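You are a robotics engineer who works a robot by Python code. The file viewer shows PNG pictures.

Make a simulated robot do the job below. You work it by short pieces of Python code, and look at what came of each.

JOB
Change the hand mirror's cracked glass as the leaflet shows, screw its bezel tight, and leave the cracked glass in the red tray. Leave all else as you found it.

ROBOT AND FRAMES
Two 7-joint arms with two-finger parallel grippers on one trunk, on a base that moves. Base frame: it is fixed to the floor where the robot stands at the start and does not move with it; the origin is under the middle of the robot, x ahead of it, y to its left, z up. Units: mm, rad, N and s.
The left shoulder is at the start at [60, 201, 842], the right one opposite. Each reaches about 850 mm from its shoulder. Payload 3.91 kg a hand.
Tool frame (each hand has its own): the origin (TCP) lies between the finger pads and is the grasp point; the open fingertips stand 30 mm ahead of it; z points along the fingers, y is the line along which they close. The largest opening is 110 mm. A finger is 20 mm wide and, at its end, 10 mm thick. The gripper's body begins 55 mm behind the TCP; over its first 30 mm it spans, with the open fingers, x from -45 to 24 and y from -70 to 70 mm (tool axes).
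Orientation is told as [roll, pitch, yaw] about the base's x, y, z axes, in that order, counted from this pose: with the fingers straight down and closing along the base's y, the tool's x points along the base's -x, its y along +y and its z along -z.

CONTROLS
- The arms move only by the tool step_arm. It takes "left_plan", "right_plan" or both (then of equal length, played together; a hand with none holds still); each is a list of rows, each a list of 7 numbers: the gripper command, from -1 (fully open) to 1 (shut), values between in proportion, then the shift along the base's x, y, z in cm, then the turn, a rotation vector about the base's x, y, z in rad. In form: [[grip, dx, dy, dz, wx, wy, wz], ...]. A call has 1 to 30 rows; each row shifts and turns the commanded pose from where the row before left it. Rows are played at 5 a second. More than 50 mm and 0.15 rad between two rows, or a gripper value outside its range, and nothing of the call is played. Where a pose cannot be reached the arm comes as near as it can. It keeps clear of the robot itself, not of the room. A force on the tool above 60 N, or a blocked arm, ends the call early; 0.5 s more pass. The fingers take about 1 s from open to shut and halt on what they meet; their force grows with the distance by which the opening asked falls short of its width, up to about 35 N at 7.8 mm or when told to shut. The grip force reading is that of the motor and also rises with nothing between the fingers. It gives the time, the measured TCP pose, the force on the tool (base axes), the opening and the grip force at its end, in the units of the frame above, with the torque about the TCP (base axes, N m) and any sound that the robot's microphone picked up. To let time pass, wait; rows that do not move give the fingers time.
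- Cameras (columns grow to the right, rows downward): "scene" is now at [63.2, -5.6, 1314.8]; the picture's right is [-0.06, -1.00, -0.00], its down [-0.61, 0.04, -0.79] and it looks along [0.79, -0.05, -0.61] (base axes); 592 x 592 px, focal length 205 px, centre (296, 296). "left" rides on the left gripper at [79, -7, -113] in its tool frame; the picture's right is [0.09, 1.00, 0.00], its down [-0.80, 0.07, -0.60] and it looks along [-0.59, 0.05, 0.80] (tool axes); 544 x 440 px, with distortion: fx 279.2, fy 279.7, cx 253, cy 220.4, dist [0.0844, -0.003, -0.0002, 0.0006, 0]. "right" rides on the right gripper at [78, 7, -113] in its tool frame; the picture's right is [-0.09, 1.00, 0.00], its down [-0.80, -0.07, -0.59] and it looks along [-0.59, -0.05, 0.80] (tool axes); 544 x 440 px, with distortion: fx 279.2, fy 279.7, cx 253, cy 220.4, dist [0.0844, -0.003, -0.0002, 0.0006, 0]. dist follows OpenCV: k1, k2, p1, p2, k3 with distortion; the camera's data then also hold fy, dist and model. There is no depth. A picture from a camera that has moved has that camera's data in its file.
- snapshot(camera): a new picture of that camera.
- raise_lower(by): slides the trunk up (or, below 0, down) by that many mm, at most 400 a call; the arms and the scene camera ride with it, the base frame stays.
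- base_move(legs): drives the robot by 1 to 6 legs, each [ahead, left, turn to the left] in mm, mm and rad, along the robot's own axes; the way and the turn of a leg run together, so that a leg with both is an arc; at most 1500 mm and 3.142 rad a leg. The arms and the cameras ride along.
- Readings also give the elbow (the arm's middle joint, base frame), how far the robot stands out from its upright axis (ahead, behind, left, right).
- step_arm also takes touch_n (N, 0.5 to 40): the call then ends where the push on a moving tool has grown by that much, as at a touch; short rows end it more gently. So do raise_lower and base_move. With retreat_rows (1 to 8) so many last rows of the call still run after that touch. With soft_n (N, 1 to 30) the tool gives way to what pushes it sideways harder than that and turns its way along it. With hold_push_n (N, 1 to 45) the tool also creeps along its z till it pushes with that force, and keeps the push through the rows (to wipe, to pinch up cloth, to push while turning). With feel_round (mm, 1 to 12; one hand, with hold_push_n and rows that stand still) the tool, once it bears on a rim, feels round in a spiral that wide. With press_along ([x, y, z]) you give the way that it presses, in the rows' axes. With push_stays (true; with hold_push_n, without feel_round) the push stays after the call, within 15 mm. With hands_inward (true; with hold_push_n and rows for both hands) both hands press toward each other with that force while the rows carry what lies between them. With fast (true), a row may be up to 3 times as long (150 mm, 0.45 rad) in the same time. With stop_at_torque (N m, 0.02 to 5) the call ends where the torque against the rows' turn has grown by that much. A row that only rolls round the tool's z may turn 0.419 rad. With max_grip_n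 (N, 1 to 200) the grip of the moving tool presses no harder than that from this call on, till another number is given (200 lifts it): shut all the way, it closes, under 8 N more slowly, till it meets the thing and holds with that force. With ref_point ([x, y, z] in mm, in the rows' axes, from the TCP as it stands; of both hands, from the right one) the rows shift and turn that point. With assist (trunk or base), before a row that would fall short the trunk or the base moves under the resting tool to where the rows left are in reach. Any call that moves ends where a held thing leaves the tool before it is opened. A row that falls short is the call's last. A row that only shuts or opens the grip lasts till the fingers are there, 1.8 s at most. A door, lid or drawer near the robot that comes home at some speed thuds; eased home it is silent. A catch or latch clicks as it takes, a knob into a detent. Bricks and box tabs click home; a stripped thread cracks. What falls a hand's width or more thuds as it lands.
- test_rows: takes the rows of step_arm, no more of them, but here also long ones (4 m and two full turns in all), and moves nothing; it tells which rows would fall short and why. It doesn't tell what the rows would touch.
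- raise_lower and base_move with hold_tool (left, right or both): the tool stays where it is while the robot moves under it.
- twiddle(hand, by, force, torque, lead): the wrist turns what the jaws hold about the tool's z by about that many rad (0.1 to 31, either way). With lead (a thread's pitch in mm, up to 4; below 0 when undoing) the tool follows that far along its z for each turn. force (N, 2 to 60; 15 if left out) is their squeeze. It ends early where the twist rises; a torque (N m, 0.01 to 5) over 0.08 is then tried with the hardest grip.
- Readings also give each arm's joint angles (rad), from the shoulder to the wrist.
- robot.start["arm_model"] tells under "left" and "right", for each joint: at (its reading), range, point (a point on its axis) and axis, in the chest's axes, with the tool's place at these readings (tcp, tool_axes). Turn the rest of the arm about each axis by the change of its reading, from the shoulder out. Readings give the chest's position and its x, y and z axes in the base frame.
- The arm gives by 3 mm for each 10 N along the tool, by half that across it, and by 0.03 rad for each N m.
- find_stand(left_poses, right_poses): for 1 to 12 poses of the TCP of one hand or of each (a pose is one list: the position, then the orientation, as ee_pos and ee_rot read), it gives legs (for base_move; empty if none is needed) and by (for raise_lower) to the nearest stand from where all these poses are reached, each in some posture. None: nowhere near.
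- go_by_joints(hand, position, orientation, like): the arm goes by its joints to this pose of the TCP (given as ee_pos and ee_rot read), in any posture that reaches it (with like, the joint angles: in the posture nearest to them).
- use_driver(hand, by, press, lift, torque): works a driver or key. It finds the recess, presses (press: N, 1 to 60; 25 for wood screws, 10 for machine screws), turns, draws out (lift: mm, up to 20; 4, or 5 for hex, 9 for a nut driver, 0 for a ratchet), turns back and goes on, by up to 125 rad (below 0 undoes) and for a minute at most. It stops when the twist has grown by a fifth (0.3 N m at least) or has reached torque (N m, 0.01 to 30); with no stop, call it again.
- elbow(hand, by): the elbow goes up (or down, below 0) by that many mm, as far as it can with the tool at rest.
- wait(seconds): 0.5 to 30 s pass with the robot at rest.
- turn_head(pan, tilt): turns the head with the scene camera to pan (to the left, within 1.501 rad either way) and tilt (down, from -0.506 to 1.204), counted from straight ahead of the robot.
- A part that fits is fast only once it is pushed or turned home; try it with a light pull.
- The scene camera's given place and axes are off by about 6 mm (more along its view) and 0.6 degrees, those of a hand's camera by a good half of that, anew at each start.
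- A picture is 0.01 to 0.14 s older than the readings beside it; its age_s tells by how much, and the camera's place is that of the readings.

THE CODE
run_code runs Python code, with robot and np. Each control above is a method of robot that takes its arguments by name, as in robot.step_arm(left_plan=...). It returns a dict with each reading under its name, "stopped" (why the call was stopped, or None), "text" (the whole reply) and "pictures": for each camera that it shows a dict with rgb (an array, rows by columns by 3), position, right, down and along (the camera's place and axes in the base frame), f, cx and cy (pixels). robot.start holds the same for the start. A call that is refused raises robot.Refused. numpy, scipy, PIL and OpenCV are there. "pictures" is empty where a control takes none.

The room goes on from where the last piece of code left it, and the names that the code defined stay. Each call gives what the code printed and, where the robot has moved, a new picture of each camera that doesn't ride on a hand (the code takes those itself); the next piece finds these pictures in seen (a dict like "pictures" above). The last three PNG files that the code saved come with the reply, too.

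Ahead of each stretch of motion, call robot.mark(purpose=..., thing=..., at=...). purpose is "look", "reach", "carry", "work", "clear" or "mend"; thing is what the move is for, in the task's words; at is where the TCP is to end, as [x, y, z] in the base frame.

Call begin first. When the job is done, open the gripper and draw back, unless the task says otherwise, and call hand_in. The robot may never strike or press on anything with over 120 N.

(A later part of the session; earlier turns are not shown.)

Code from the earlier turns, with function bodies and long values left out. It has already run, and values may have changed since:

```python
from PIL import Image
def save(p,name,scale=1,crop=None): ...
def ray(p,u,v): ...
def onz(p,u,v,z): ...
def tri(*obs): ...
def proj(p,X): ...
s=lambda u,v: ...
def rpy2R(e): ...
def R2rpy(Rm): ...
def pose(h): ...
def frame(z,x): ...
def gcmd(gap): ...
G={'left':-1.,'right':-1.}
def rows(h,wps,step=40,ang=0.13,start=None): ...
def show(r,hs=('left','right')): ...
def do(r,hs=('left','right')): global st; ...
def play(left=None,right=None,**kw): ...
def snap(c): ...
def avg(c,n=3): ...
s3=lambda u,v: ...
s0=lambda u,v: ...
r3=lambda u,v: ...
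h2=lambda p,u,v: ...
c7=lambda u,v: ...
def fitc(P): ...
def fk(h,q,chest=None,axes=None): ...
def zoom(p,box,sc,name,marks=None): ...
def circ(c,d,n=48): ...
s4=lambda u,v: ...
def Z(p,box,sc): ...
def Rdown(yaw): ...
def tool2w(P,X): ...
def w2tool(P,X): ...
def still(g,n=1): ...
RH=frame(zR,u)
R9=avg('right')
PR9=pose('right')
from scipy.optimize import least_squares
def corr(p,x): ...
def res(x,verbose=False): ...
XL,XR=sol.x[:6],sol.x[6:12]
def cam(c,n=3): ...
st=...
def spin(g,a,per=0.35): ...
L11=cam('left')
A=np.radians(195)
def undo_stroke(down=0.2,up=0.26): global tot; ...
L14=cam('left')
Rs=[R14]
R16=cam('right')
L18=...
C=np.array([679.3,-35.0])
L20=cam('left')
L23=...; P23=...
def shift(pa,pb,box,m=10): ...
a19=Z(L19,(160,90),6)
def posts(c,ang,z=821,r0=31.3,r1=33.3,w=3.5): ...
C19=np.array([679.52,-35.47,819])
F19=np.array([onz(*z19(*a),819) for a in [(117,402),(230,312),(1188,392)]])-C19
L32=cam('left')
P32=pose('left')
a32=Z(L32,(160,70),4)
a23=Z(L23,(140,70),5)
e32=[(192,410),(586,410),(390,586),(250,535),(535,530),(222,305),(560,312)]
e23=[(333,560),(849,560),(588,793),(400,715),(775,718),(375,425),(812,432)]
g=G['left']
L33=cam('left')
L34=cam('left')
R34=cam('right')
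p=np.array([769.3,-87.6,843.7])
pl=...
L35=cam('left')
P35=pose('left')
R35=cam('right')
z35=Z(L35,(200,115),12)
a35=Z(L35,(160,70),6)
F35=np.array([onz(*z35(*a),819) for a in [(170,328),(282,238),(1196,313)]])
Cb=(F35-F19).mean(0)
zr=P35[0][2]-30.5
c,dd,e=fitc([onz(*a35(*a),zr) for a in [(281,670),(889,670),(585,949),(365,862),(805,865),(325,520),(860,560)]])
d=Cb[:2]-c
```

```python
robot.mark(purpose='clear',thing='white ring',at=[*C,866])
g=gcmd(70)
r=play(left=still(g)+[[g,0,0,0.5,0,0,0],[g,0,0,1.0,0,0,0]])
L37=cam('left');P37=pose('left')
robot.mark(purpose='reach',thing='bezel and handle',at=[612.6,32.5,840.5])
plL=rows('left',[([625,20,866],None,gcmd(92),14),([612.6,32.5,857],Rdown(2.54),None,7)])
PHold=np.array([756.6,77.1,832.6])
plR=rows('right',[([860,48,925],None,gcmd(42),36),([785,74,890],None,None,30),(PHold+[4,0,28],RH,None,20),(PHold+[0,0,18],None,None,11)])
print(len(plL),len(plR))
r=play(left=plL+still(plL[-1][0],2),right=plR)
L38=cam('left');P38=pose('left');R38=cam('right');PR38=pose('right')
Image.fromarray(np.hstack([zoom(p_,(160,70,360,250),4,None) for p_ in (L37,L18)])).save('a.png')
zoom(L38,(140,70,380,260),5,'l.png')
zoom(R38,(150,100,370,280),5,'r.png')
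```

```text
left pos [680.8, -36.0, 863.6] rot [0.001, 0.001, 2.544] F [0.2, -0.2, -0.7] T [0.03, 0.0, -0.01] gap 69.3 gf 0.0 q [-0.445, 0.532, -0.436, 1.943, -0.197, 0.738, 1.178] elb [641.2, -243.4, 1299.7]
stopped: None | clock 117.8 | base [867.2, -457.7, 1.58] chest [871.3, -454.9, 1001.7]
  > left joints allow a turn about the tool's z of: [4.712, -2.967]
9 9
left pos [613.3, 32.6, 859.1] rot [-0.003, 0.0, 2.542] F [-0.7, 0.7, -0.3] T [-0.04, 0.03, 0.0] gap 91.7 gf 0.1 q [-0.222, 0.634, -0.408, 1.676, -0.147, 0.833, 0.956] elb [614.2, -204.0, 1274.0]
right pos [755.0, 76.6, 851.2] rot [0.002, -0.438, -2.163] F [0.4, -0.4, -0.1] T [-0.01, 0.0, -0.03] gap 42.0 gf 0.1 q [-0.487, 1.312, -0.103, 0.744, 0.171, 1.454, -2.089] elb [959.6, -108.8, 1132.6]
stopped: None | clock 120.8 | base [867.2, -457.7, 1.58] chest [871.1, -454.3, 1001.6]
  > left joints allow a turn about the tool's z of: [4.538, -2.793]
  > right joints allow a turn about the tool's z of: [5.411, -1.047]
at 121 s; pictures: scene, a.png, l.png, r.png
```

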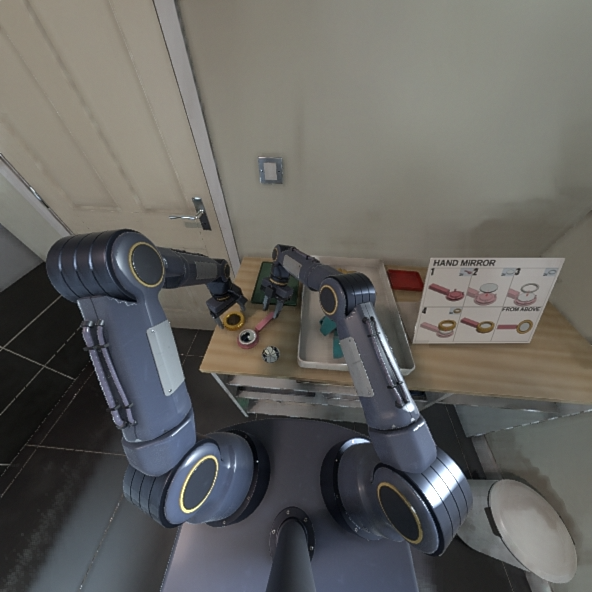

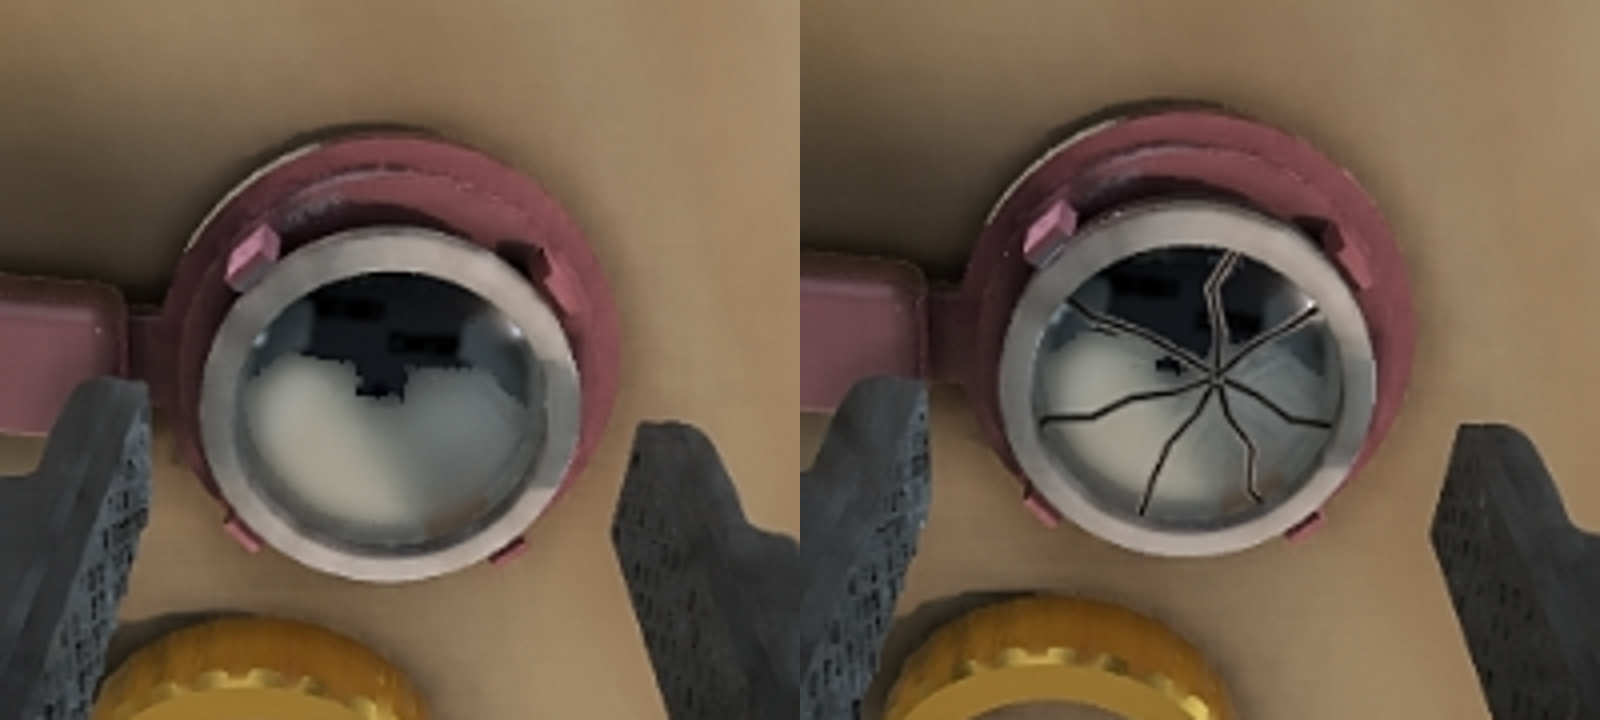

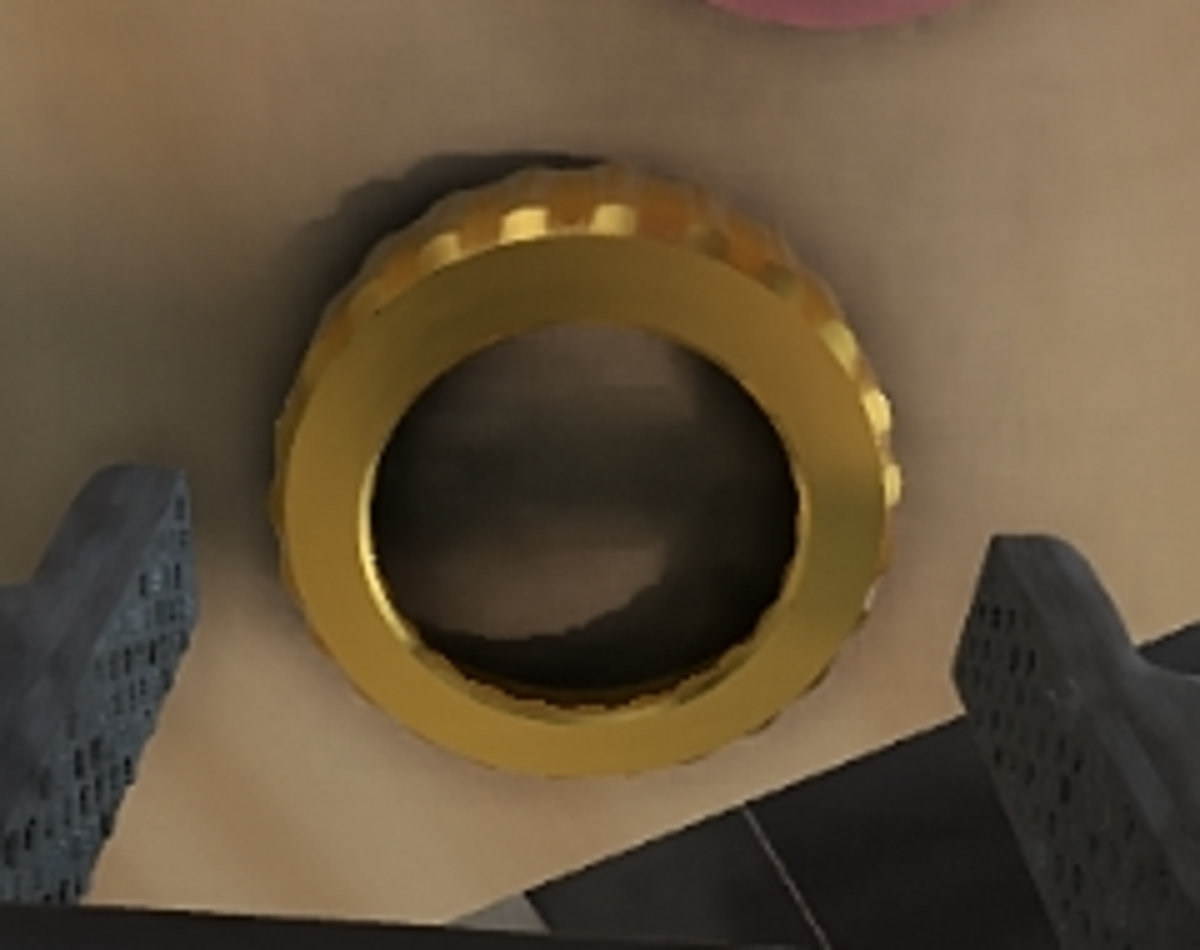

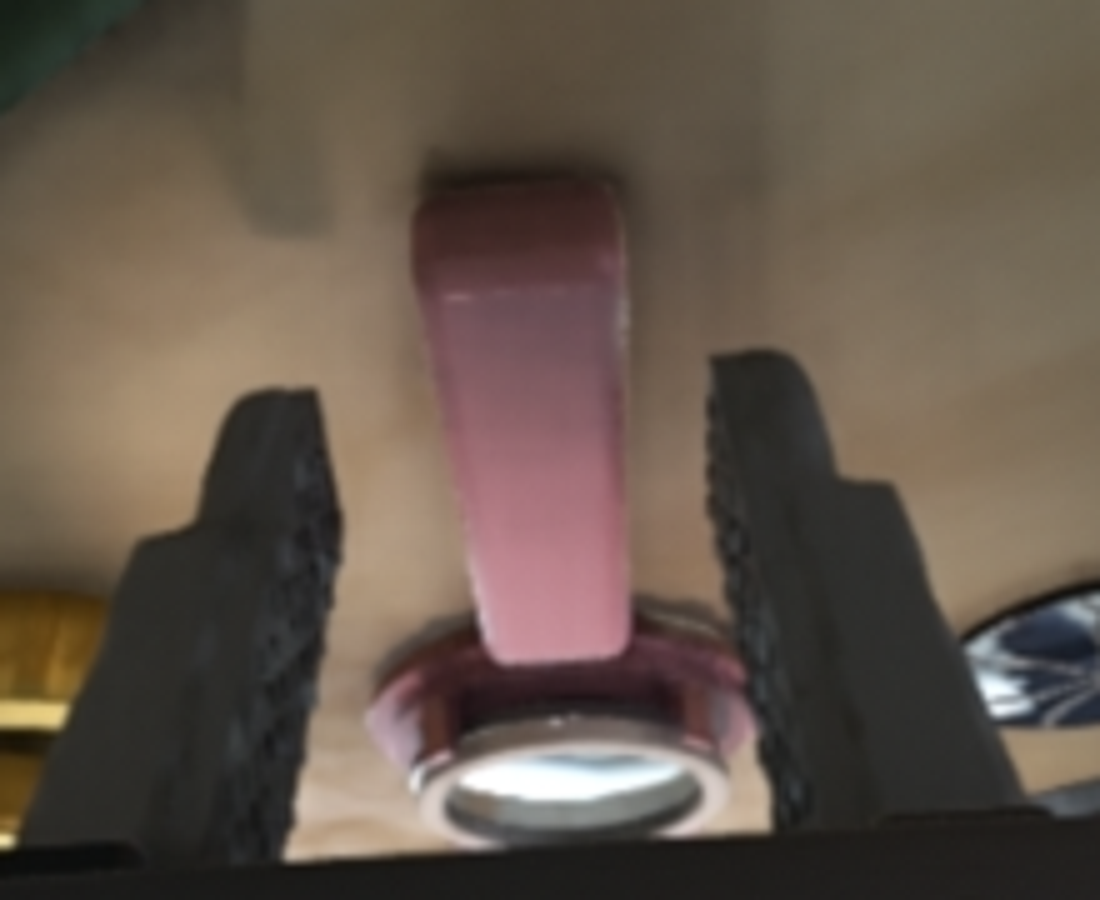

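```python
r38=Z(R38,(150,100),5);a38=Z(L38,(140,70),5)
R9c=corr(R9,XR);r9=Z(R9c,(170,140),5)
hn=[w2tool(PR38,onz(*r38(*a),815))[0] for a in [(521,278),(559,660)]]
h0=[w2tool(PR9,onz(*r9(*a),815))[0] for a in [(415,240),(455,575)]]
print(np.round(hn,1),np.round(h0,1))
dy=hn[0][1]-h0[0][1]
c,dd,e=fitc([onz(*a38(*a),817.5) for a in [(358,520),(811,520),(588,318),(582,726),(425,375),(748,380),(743,665),(420,660)]])
print(c,dd,e,w2tool(P38,[*c,817.5]))
dl=c-tool2w(P38,[0,1.6,40])[0][:2];dr=(PR38[1][:,1]*dy)[:2]
print(dl,dr)
gl_,gr_=G['left'],G['right']
if np.linalg.norm(dl)<4 and np.linalg.norm(dr)<4:
    r=play(left=[[gl_,*(dl/10),-0.9,0,0,0],[gl_,0,0,-0.55,0,0,0],[gl_,0,0,-0.35,0,0,0]]+still(gl_)+still(1),
       right=[[gr_,*(dr/10),-0.9,0,0,0],[gcmd(32),0,0,-0.55,0,0,0],[gcmd(32),0,0,-0.35,0,0,0]]+still(gcmd(32))+still(1),max_grip_n=30)
    L39=cam('left');P39=pose('left');R39=cam('right');PR39=pose('right')
    zoom(L39,(150,0,420,250),5,'l.png')
    Image.fromarray(np.hstack([zoom(p_,(200,150,310,280),6,None) for p_ in (R39,R16)])).save('r.png')
```

```text
[[ 17.8   1.8  31.6]
 [-63.9   1.   69.9]] [[  9.9  -0.4  14.5]
 [-70.1  -1.2  52. ]]
[612.87  32.12] 55.56 0.13 [[-0.0841262   0.76372008 41.59789603]]
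[0.40516926 0.74183122] [ 1.86428804 -1.25190761]
left pos [614.1, 33.7, 841.0] rot [-0.002, 0.001, 2.541] F [-0.3, -0.2, 0.0] T [0.02, 0.02, 0.01] gap 76.4 gf 27.4 q [-0.208, 0.672, -0.405, 1.679, -0.143, 0.794, 0.953] elb [621.3, -193.8, 1265.5]
right pos [756.8, 73.5, 834.3] rot [0.001, -0.433, -2.166] F [-0.9, 0.2, 0.0] T [0.02, 0.0, 0.01] gap 23.2 gf 27.4 q [-0.478, 1.321, -0.101, 0.778, 0.164, 1.408, -2.103] elb [959.9, -104.2, 1132.0]
stopped: None | clock 123.0 | base [867.2, -457.7, 1.58] chest [871.0, -454.3, 1001.6]
  > left joints allow a turn about the tool's z of: [4.538, -2.793]
  > right joints allow a turn about the tool's z of: [5.411, -1.047]
at 123 s; pictures: scene, l.png, r.png
```

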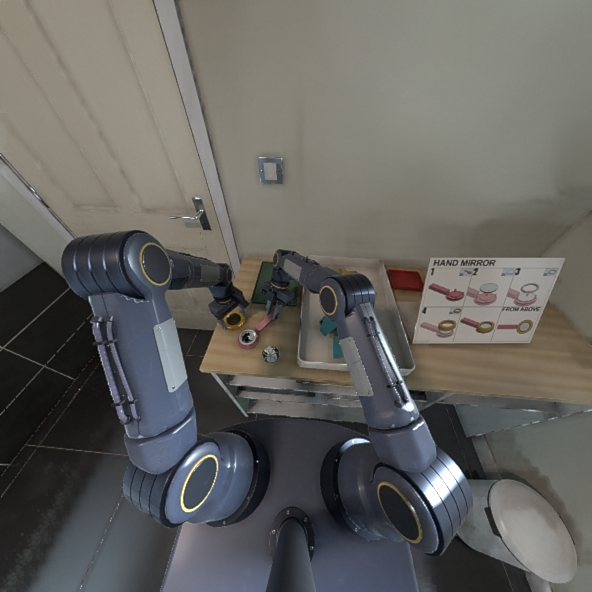

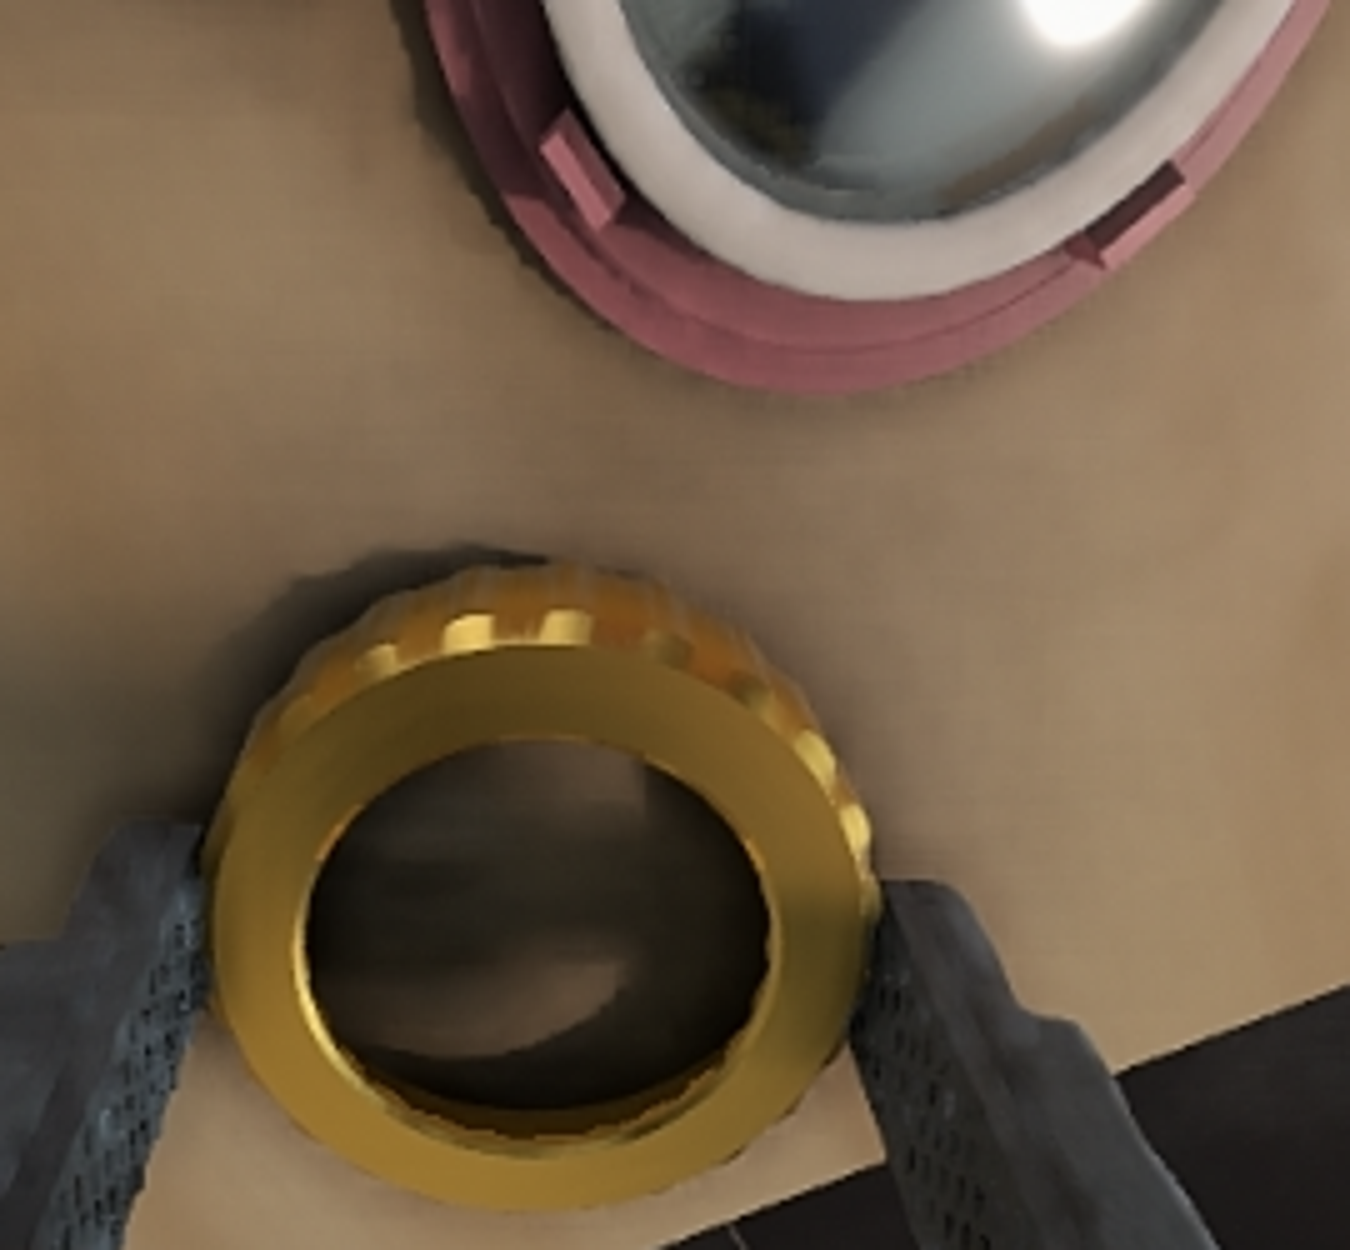

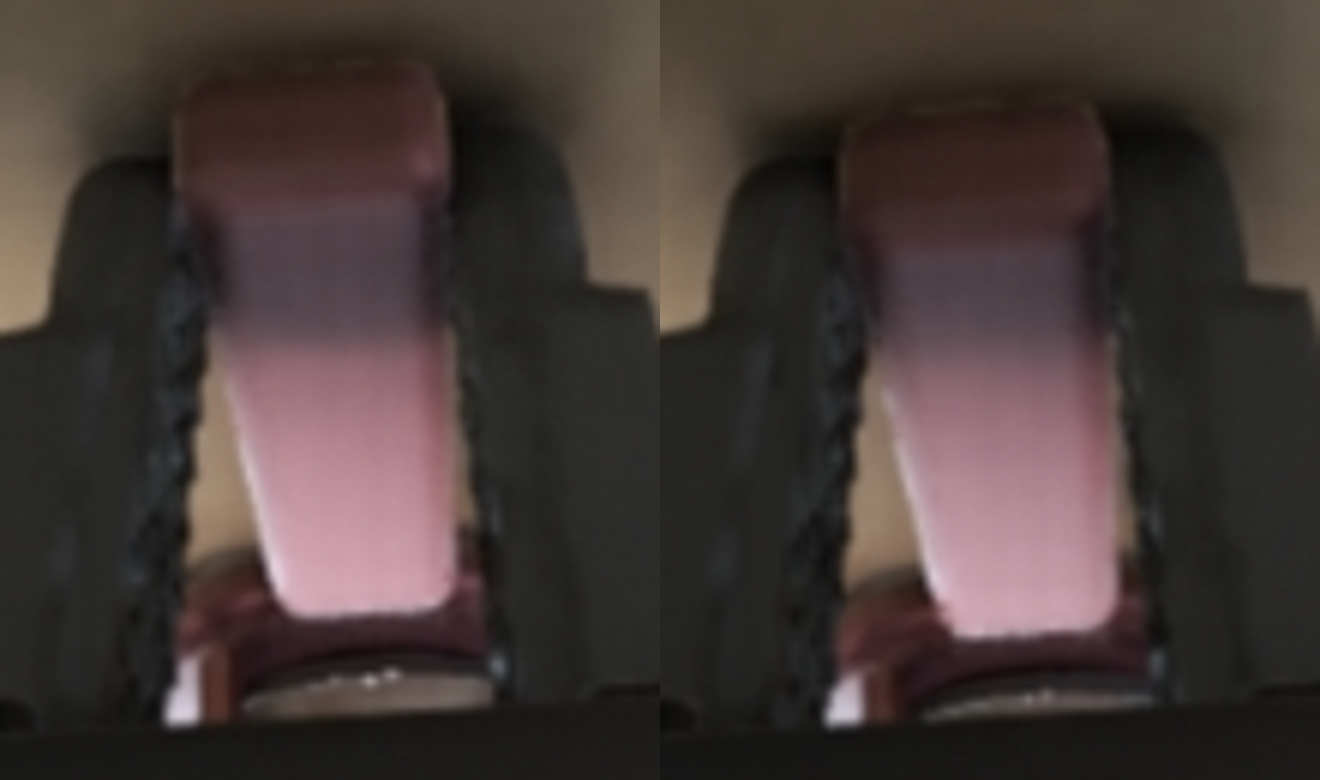

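```python
robot.mark(purpose='carry',thing='bezel',at=[680.5,-35.3,851])
p=np.array([613.8,33.5,841])
pl=rows('left',[([615,32,862],None,None,11),([628,19,878],None,None,11),([672,-27,878],Rdown(2.62),None,17),([680.6,-35.3,868],Rdown(2.65),None,8)],start=(p,rpy2R([-0.001,0.001,2.541])))
r=play(left=pl+still(1,2))
L40=cam('left');P40=pose('left');R40=cam('right')
zoom(L40,(160,70,360,250),6,'l.png')
zoom(R40,(200,200,310,280),8,'r.png')
```

```text
left pos [680.5, -34.5, 867.7] rot [-0.001, 0.0, 2.649] F [-0.2, 1.4, 0.1] T [-0.03, -0.01, 0.0] gap 76.4 gf 27.5 q [-0.471, 0.529, -0.466, 1.944, -0.182, 0.744, 1.267] elb [642.1, -247.3, 1305.0]
stopped: None | clock 125.7 | base [867.2, -457.7, 1.58] chest [871.2, -454.5, 1001.6]
  > left joints allow a turn about the tool's z of: [4.887, -2.793]
at 126 s; pictures: scene, l.png, r.png
```

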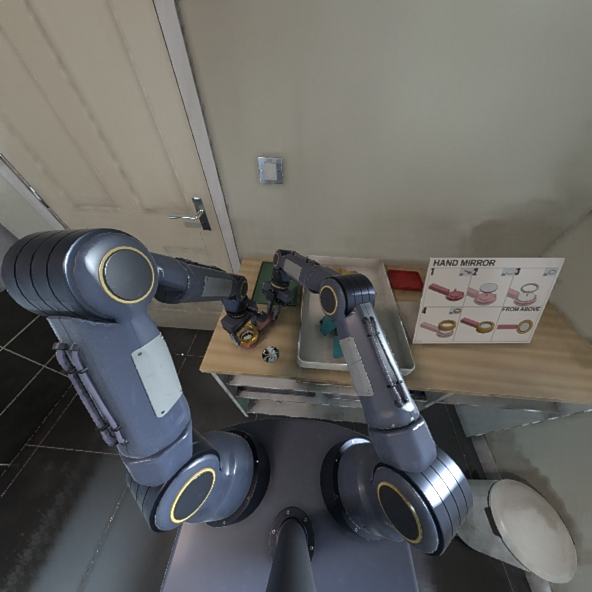

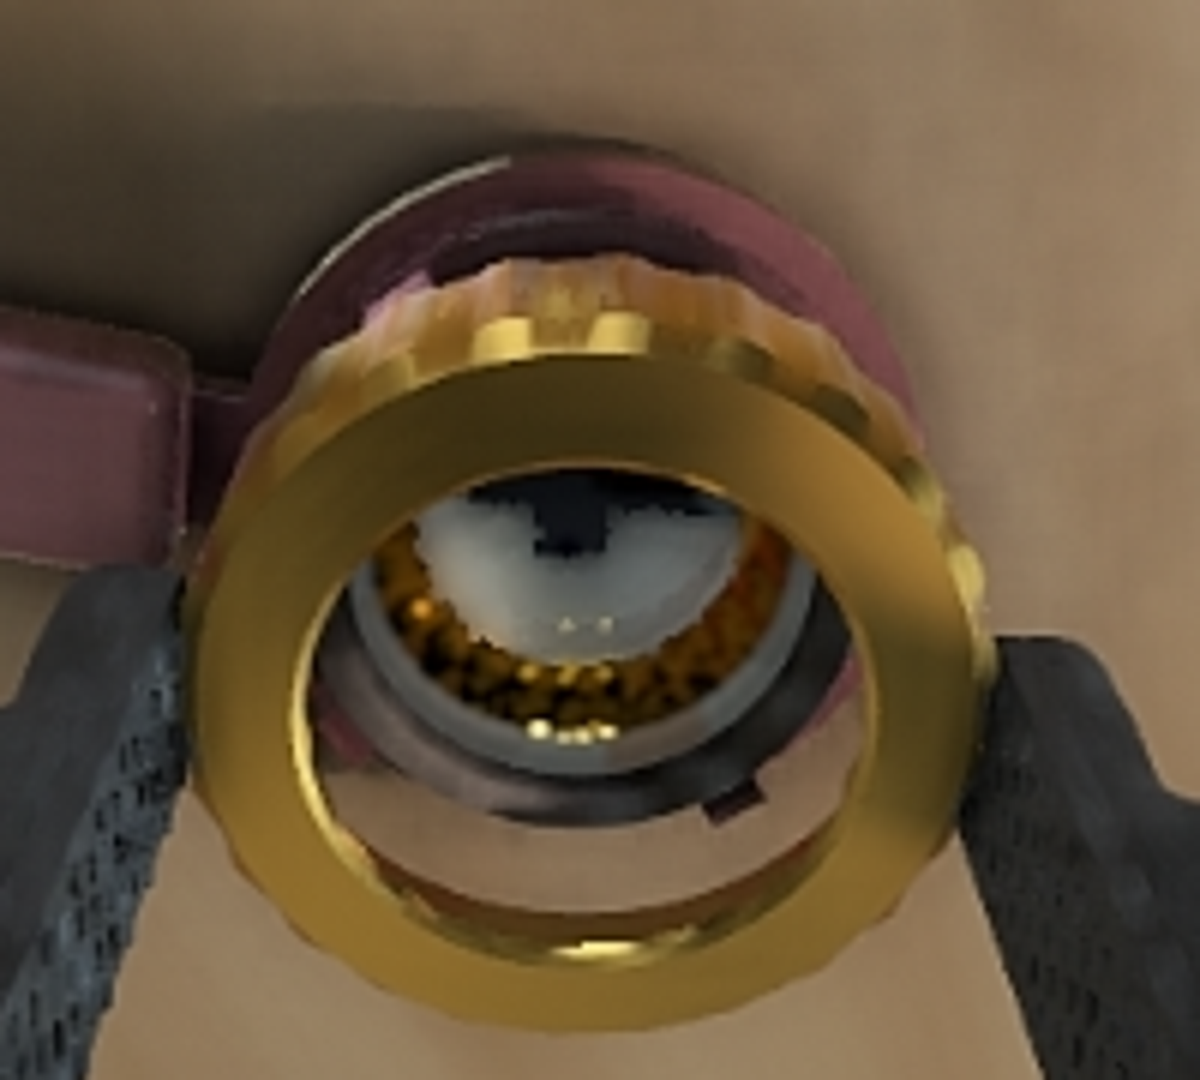

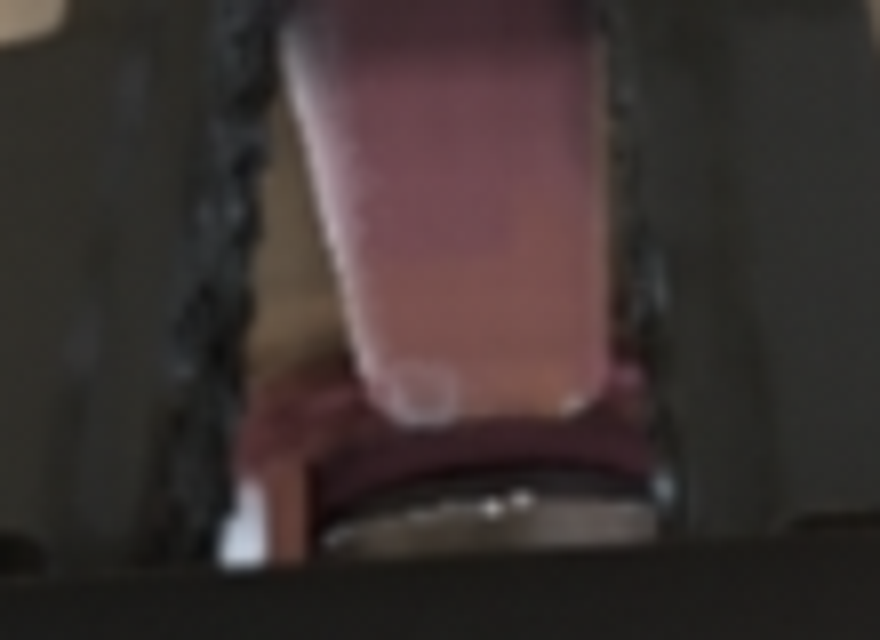

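```python
a40=Z(L40,(160,70),6)
def fitfix(P,d,c0):
    P=np.array(P)[:,:2];s_=least_squares(lambda c:np.linalg.norm(P-c,axis=1)-d/2,c0);return s_.x.round(2),s_.fun.round(2)
print('flange40',fitfix([onz(*a40(*a),803) for a in [(252,372),(292,297),(400,197),(508,156),(680,164),(790,224),(870,313),(918,410)]],76.6,C))
print('flange19',fitfix([onz(*a19(*a),803) for a in [(204,375),(239,295),(345,180),(458,127),(680,127),(800,195),(890,295),(945,445)]],76.6,C),C19)
print('ring40',fitfix([onz(*a40(*a),819) for a in [(400,778),(490,815),(575,827),(690,805),(775,752),(845,665)]],60,C))
Q19=onz(*a19(770,788),819)-C19
print('post',onz(*a40(737,808),819)-Q19)
for tz in (22,23,24):
    z=P40[0][2]-tz;c,dd,e=fitc([onz(*a40(*a),z) for a in [(291,715),(880,715),(590,459),(585,968),(375,535),(797,540),(797,892),(375,892)]]);print(tz,c,dd,e,w2tool(P40,[*c,z]).round(2))
Image.fromarray(np.hstack([zoom(p_,(160,90,360,260),4,None) for p_ in (L14,L40)])).save('l.png')
```

```text
flange40 (array([683.23, -37.03]), array([ 0.06, -0.01,  0.09,  0.11,  0.06, -0.29, -0.33,  0.55]))
flange19 (array([680.05, -35.29]), array([ 0.03, -0.07,  0.12,  0.19,  0.25, -0.42, -0.44,  0.62])) [679.52 -35.47 819.  ]
ring40 (array([682.62, -36.71]), array([ 0.56, -0.18, -0.2 , -0.13, -0.11,  0.47]))
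post [681.94791814 -36.78615642 819.        ]
22 [680.2  -36.24] 54.59 0.19 [[ 0.56  1.7  22.  ]]
23 [679.64 -36.03] 54.99 0.19 [[-0.03  1.78 23.  ]]
24 [679.09 -35.81] 55.39 0.2 [[-0.62  1.85 24.  ]]
at 126 s; pictures: l.png
```

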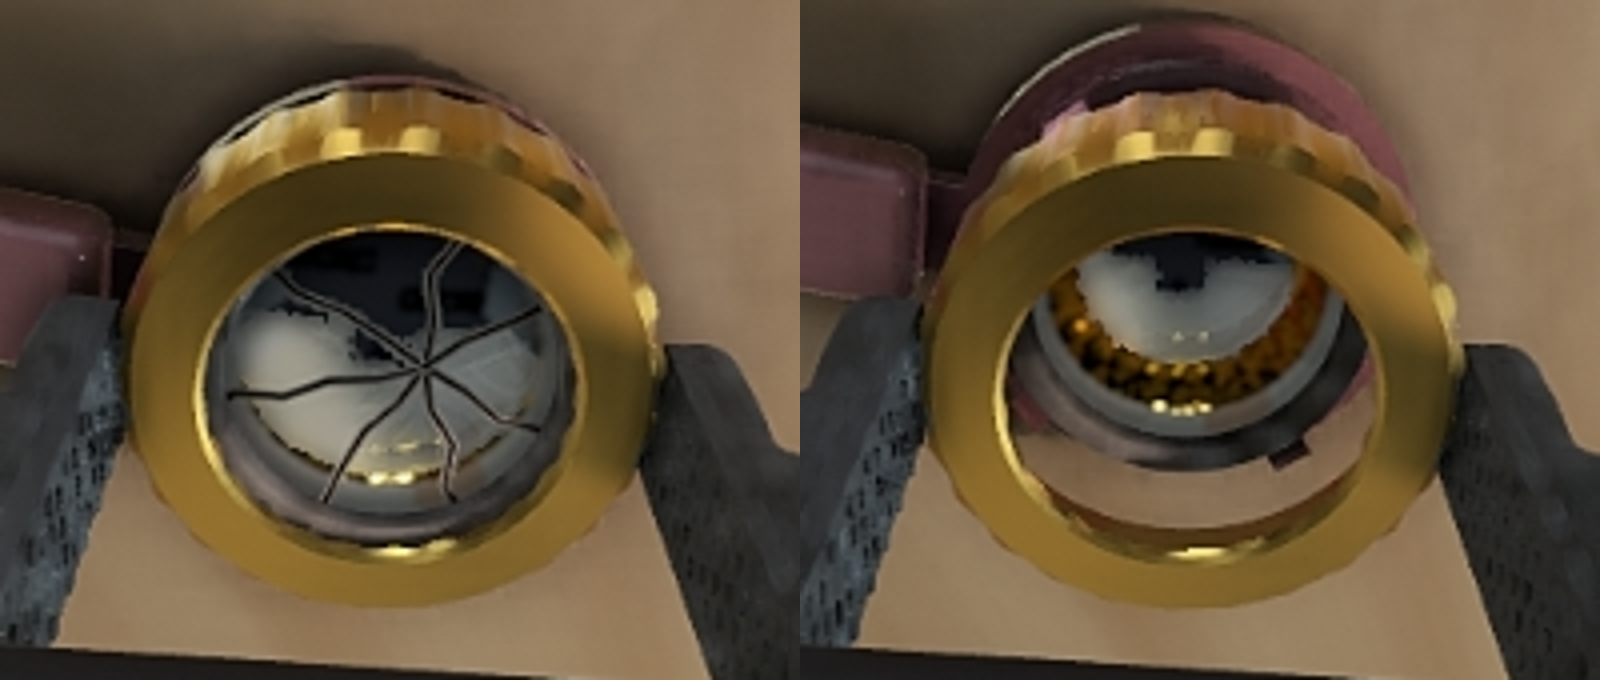

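```python
r=play(left=[[1,0.26,-0.085,-0.15,0,0,0]]+[[1,0,0,-0.2,0,0,0]]*5,touch_n=2.5)
L41=cam('left');P41=pose('left');R41=cam('right')
zoom(L41,(160,70,360,250),6,'l.png')
Image.fromarray(np.hstack([zoom(p_,(215,215,295,280),6,None) for p_ in (Rs[2],Rs[3],R41)])).save('r.png')
```

```text
left pos [683.0, -34.8, 855.5] rot [-0.001, 0.0, 2.649] F [0.7, 0.0, 0.3] T [0.02, -0.01, 0.05] gap 76.4 gf 27.4 q [-0.463, 0.557, -0.461, 1.955, -0.176, 0.707, 1.269] elb [646.3, -237.4, 1302.7]
stopped: None | clock 127.3 | base [867.2, -457.7, 1.58] chest [871.2, -454.4, 1001.6]
  > left joints allow a turn about the tool's z of: [4.887, -2.793]
at 127 s; pictures: scene, l.png, r.png
```

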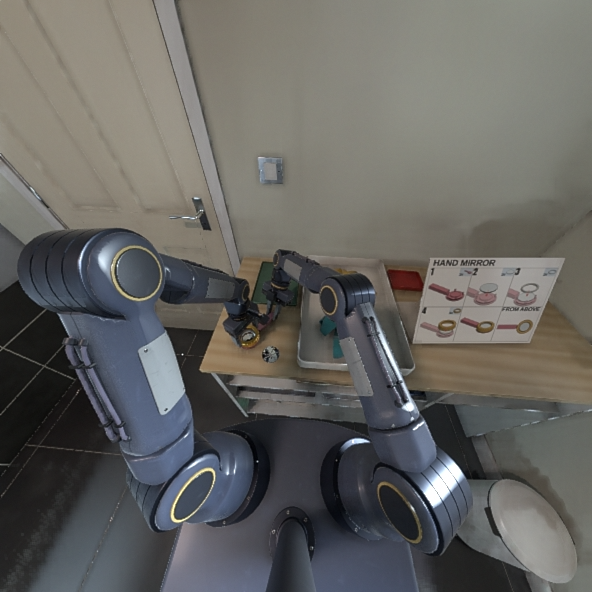

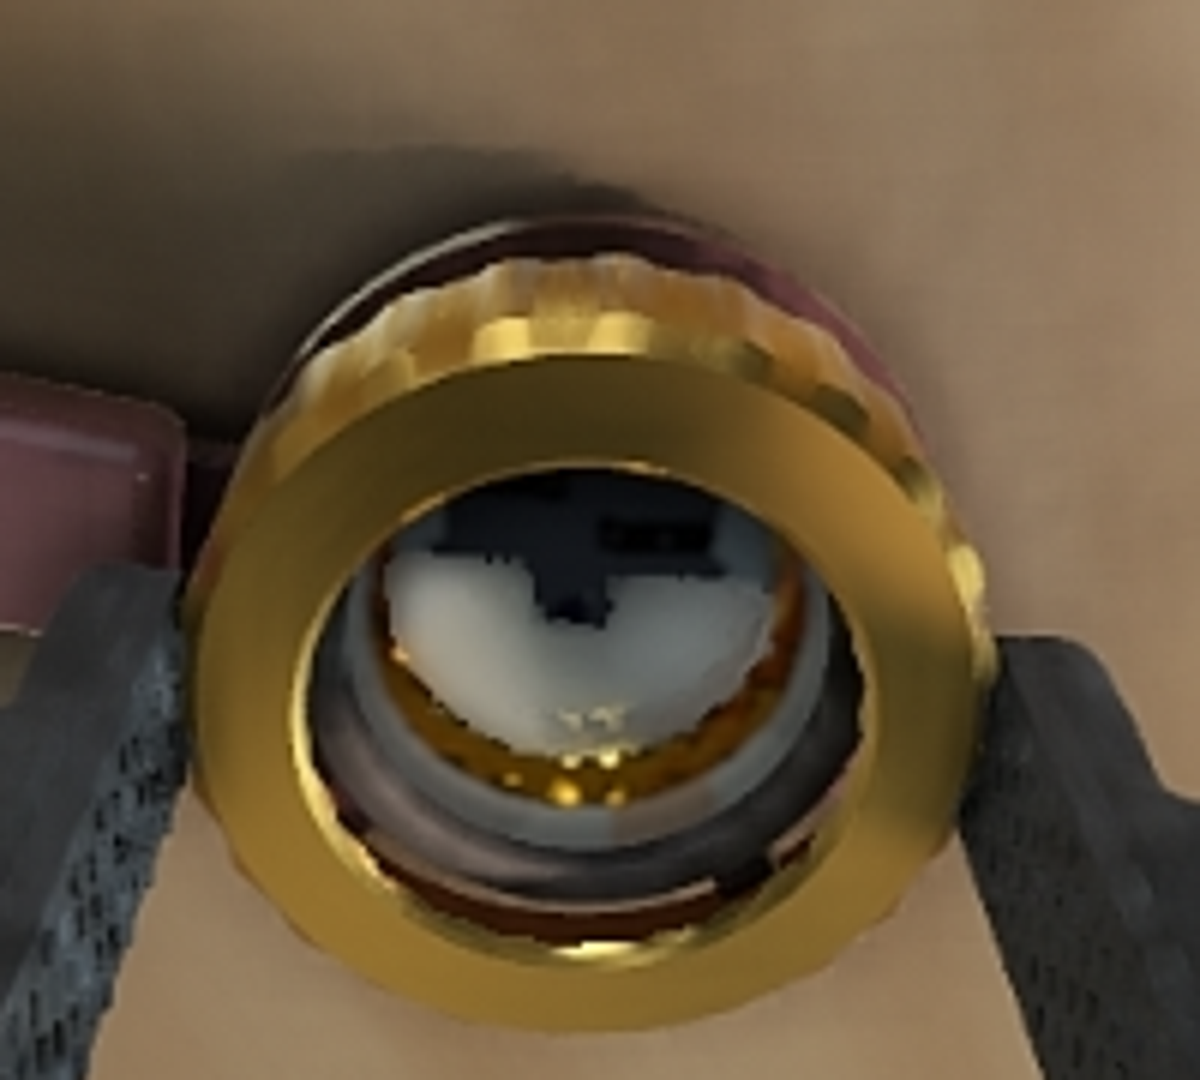

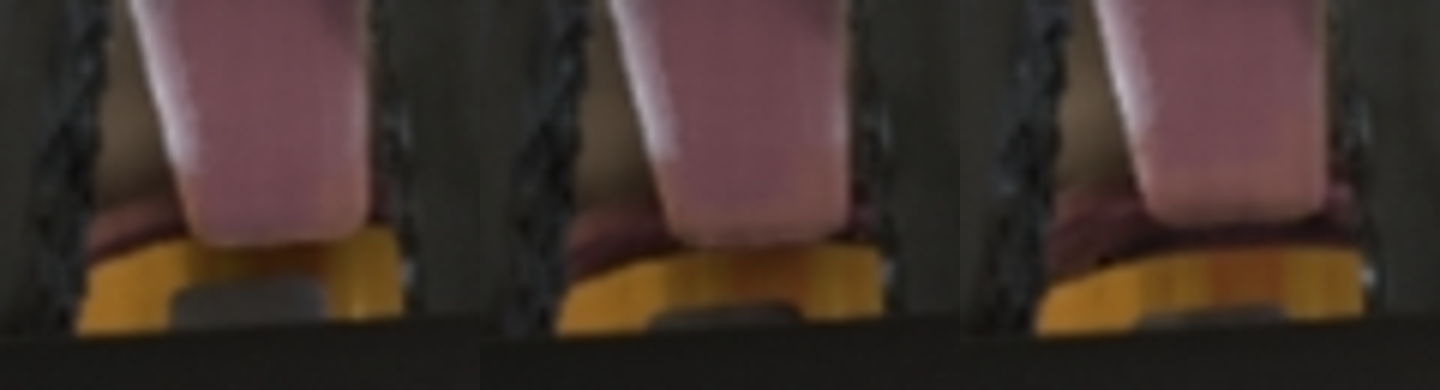

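```python
a41=Z(L41,(160,70),6)
c,f=fitfix([onz(*a41(*a),803) for a in [(293,360),(400,258),(518,220),(690,222),(800,285),(880,365),(930,465)]],76.6,C)
c2,f2=fitfix([onz(*a41(*a),819) for a in [(340,800),(450,875),(590,902),(700,882),(800,818),(858,745)]],60,C)
print(c-[.5,.2],f,c2,f2,tool2w(P41,[0,1.78,23]))
r=play(left=[[1,0,0,-0.1,0,0,0]]*9,touch_n=3)
L42=cam('left');P42=pose('left');R42=cam('right')
print(r['right_force'],r['right_torque'])
Image.fromarray(np.hstack([zoom(p_,(160,90,360,260),4,None) for p_ in (L14,L42)])).save('l.png')
Image.fromarray(np.hstack([zoom(p_,(215,215,295,280),6,None) for p_ in (Rs[2],R41,R42)])).save('r.png')
```

```text
[681.95 -37.78] [-0.51  0.25 -0.01  0.57 -0.28 -0.29 -0.05] [682.96 -37.78] [ 0.36 -0.21 -0.17  0.13 -0.03  0.19] [[682.16909423 -36.34810901 832.4982315 ]]
left pos [683.9, -37.1, 852.0] rot [-0.003, 0.0, 2.647] F [1.0, -0.7, -0.5] T [0.08, -0.06, -0.05] gap 76.3 gf 27.8 q [-0.456, 0.567, -0.459, 1.96, -0.173, 0.686, 1.264] elb [650.5, -233.3, 1293.6]
stopped: stopped in row 9 (left hand): the force on the tool changed by as much as was asked; the commanded pose now lies on the row's line, as far along as the tool got | clock 129.6 | base [867.2, -457.7, 1.58] chest [871.2, -454.5, 1001.6]
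  > left joints allow a turn about the tool's z of: [4.887, -2.793]
  > stopped in row 9 (left hand): the force on the tool changed by as much as was asked; the commanded pose now lies on the row's line, as far along as the tool got
[-2.0, -0.1, 0.2] [0.01, -0.01, -0.1]
at 130 s; pictures: scene, l.png, r.png
```

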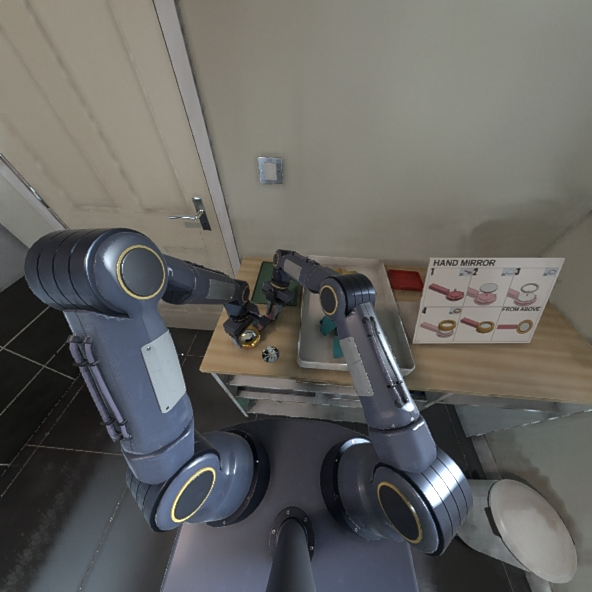

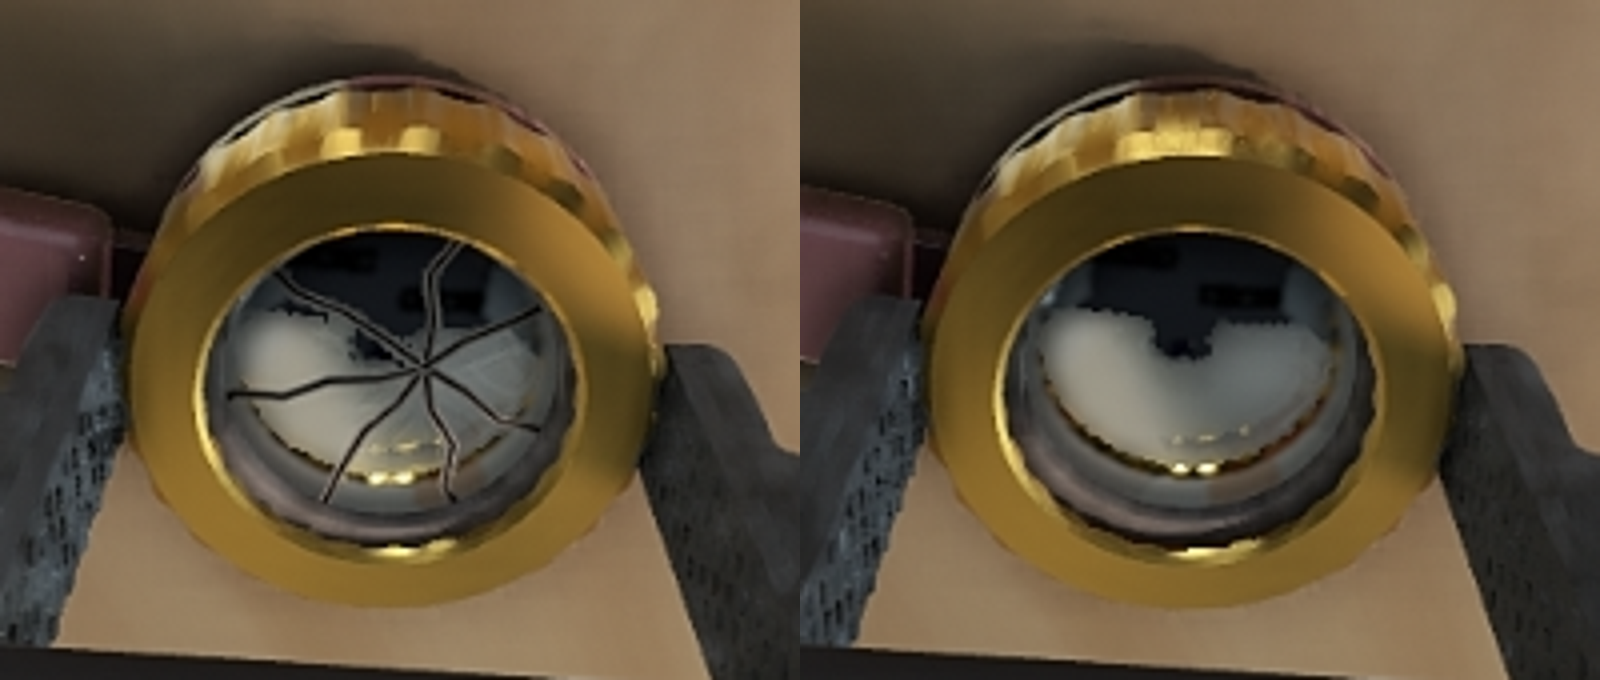

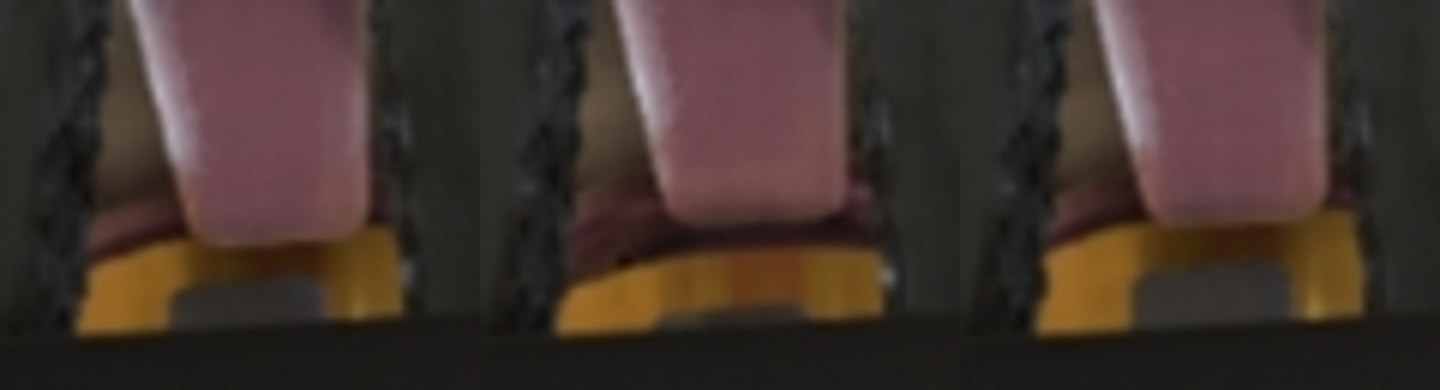

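```python
robot.mark(purpose='work',thing='bezel',at=[683.5,-36,849])
y0=st['left_ee_rot'][2]
r=play(left=[[1,0.03,-0.02,-0.08,0,0,-0.1]]+spin(1,-(A-0.1),0.25),hold_push_n=4,stop_at_torque=0.25)
ton=y0-r['left_ee_rot'][2];print(ton,r['right_force'],r['right_torque'])
L43=cam('left');P43=pose('left');R43=cam('right')
Image.fromarray(np.hstack([zoom(p_,(160,90,360,260),4,None) for p_ in (L11,L43)])).save('l.png')
Image.fromarray(np.hstack([zoom(p_,(215,215,295,280),6,None) for p_ in (R42,R43)])).save('r.png')
```

```text
left pos [683.0, -37.3, 848.9] rot [-0.004, -0.005, -0.759] F [-2.2, -0.5, 5.0] T [-0.01, -0.02, 0.05] gap 76.3 gf 27.3 q [0.171, 0.552, 0.33, 1.955, -0.721, 0.848, -1.679] elb [539.7, -226.8, 1261.1]
stopped: None | clock 133.1 | base [867.2, -457.7, 1.58] chest [871.1, -454.7, 1001.7]
  > left joints allow a turn about the tool's z of: [1.571, -6.109]
3.4059999999999997 [1.0, -0.3, 0.8] [0.08, 0.02, 0.22]
at 133 s; pictures: scene, l.png, r.png
```

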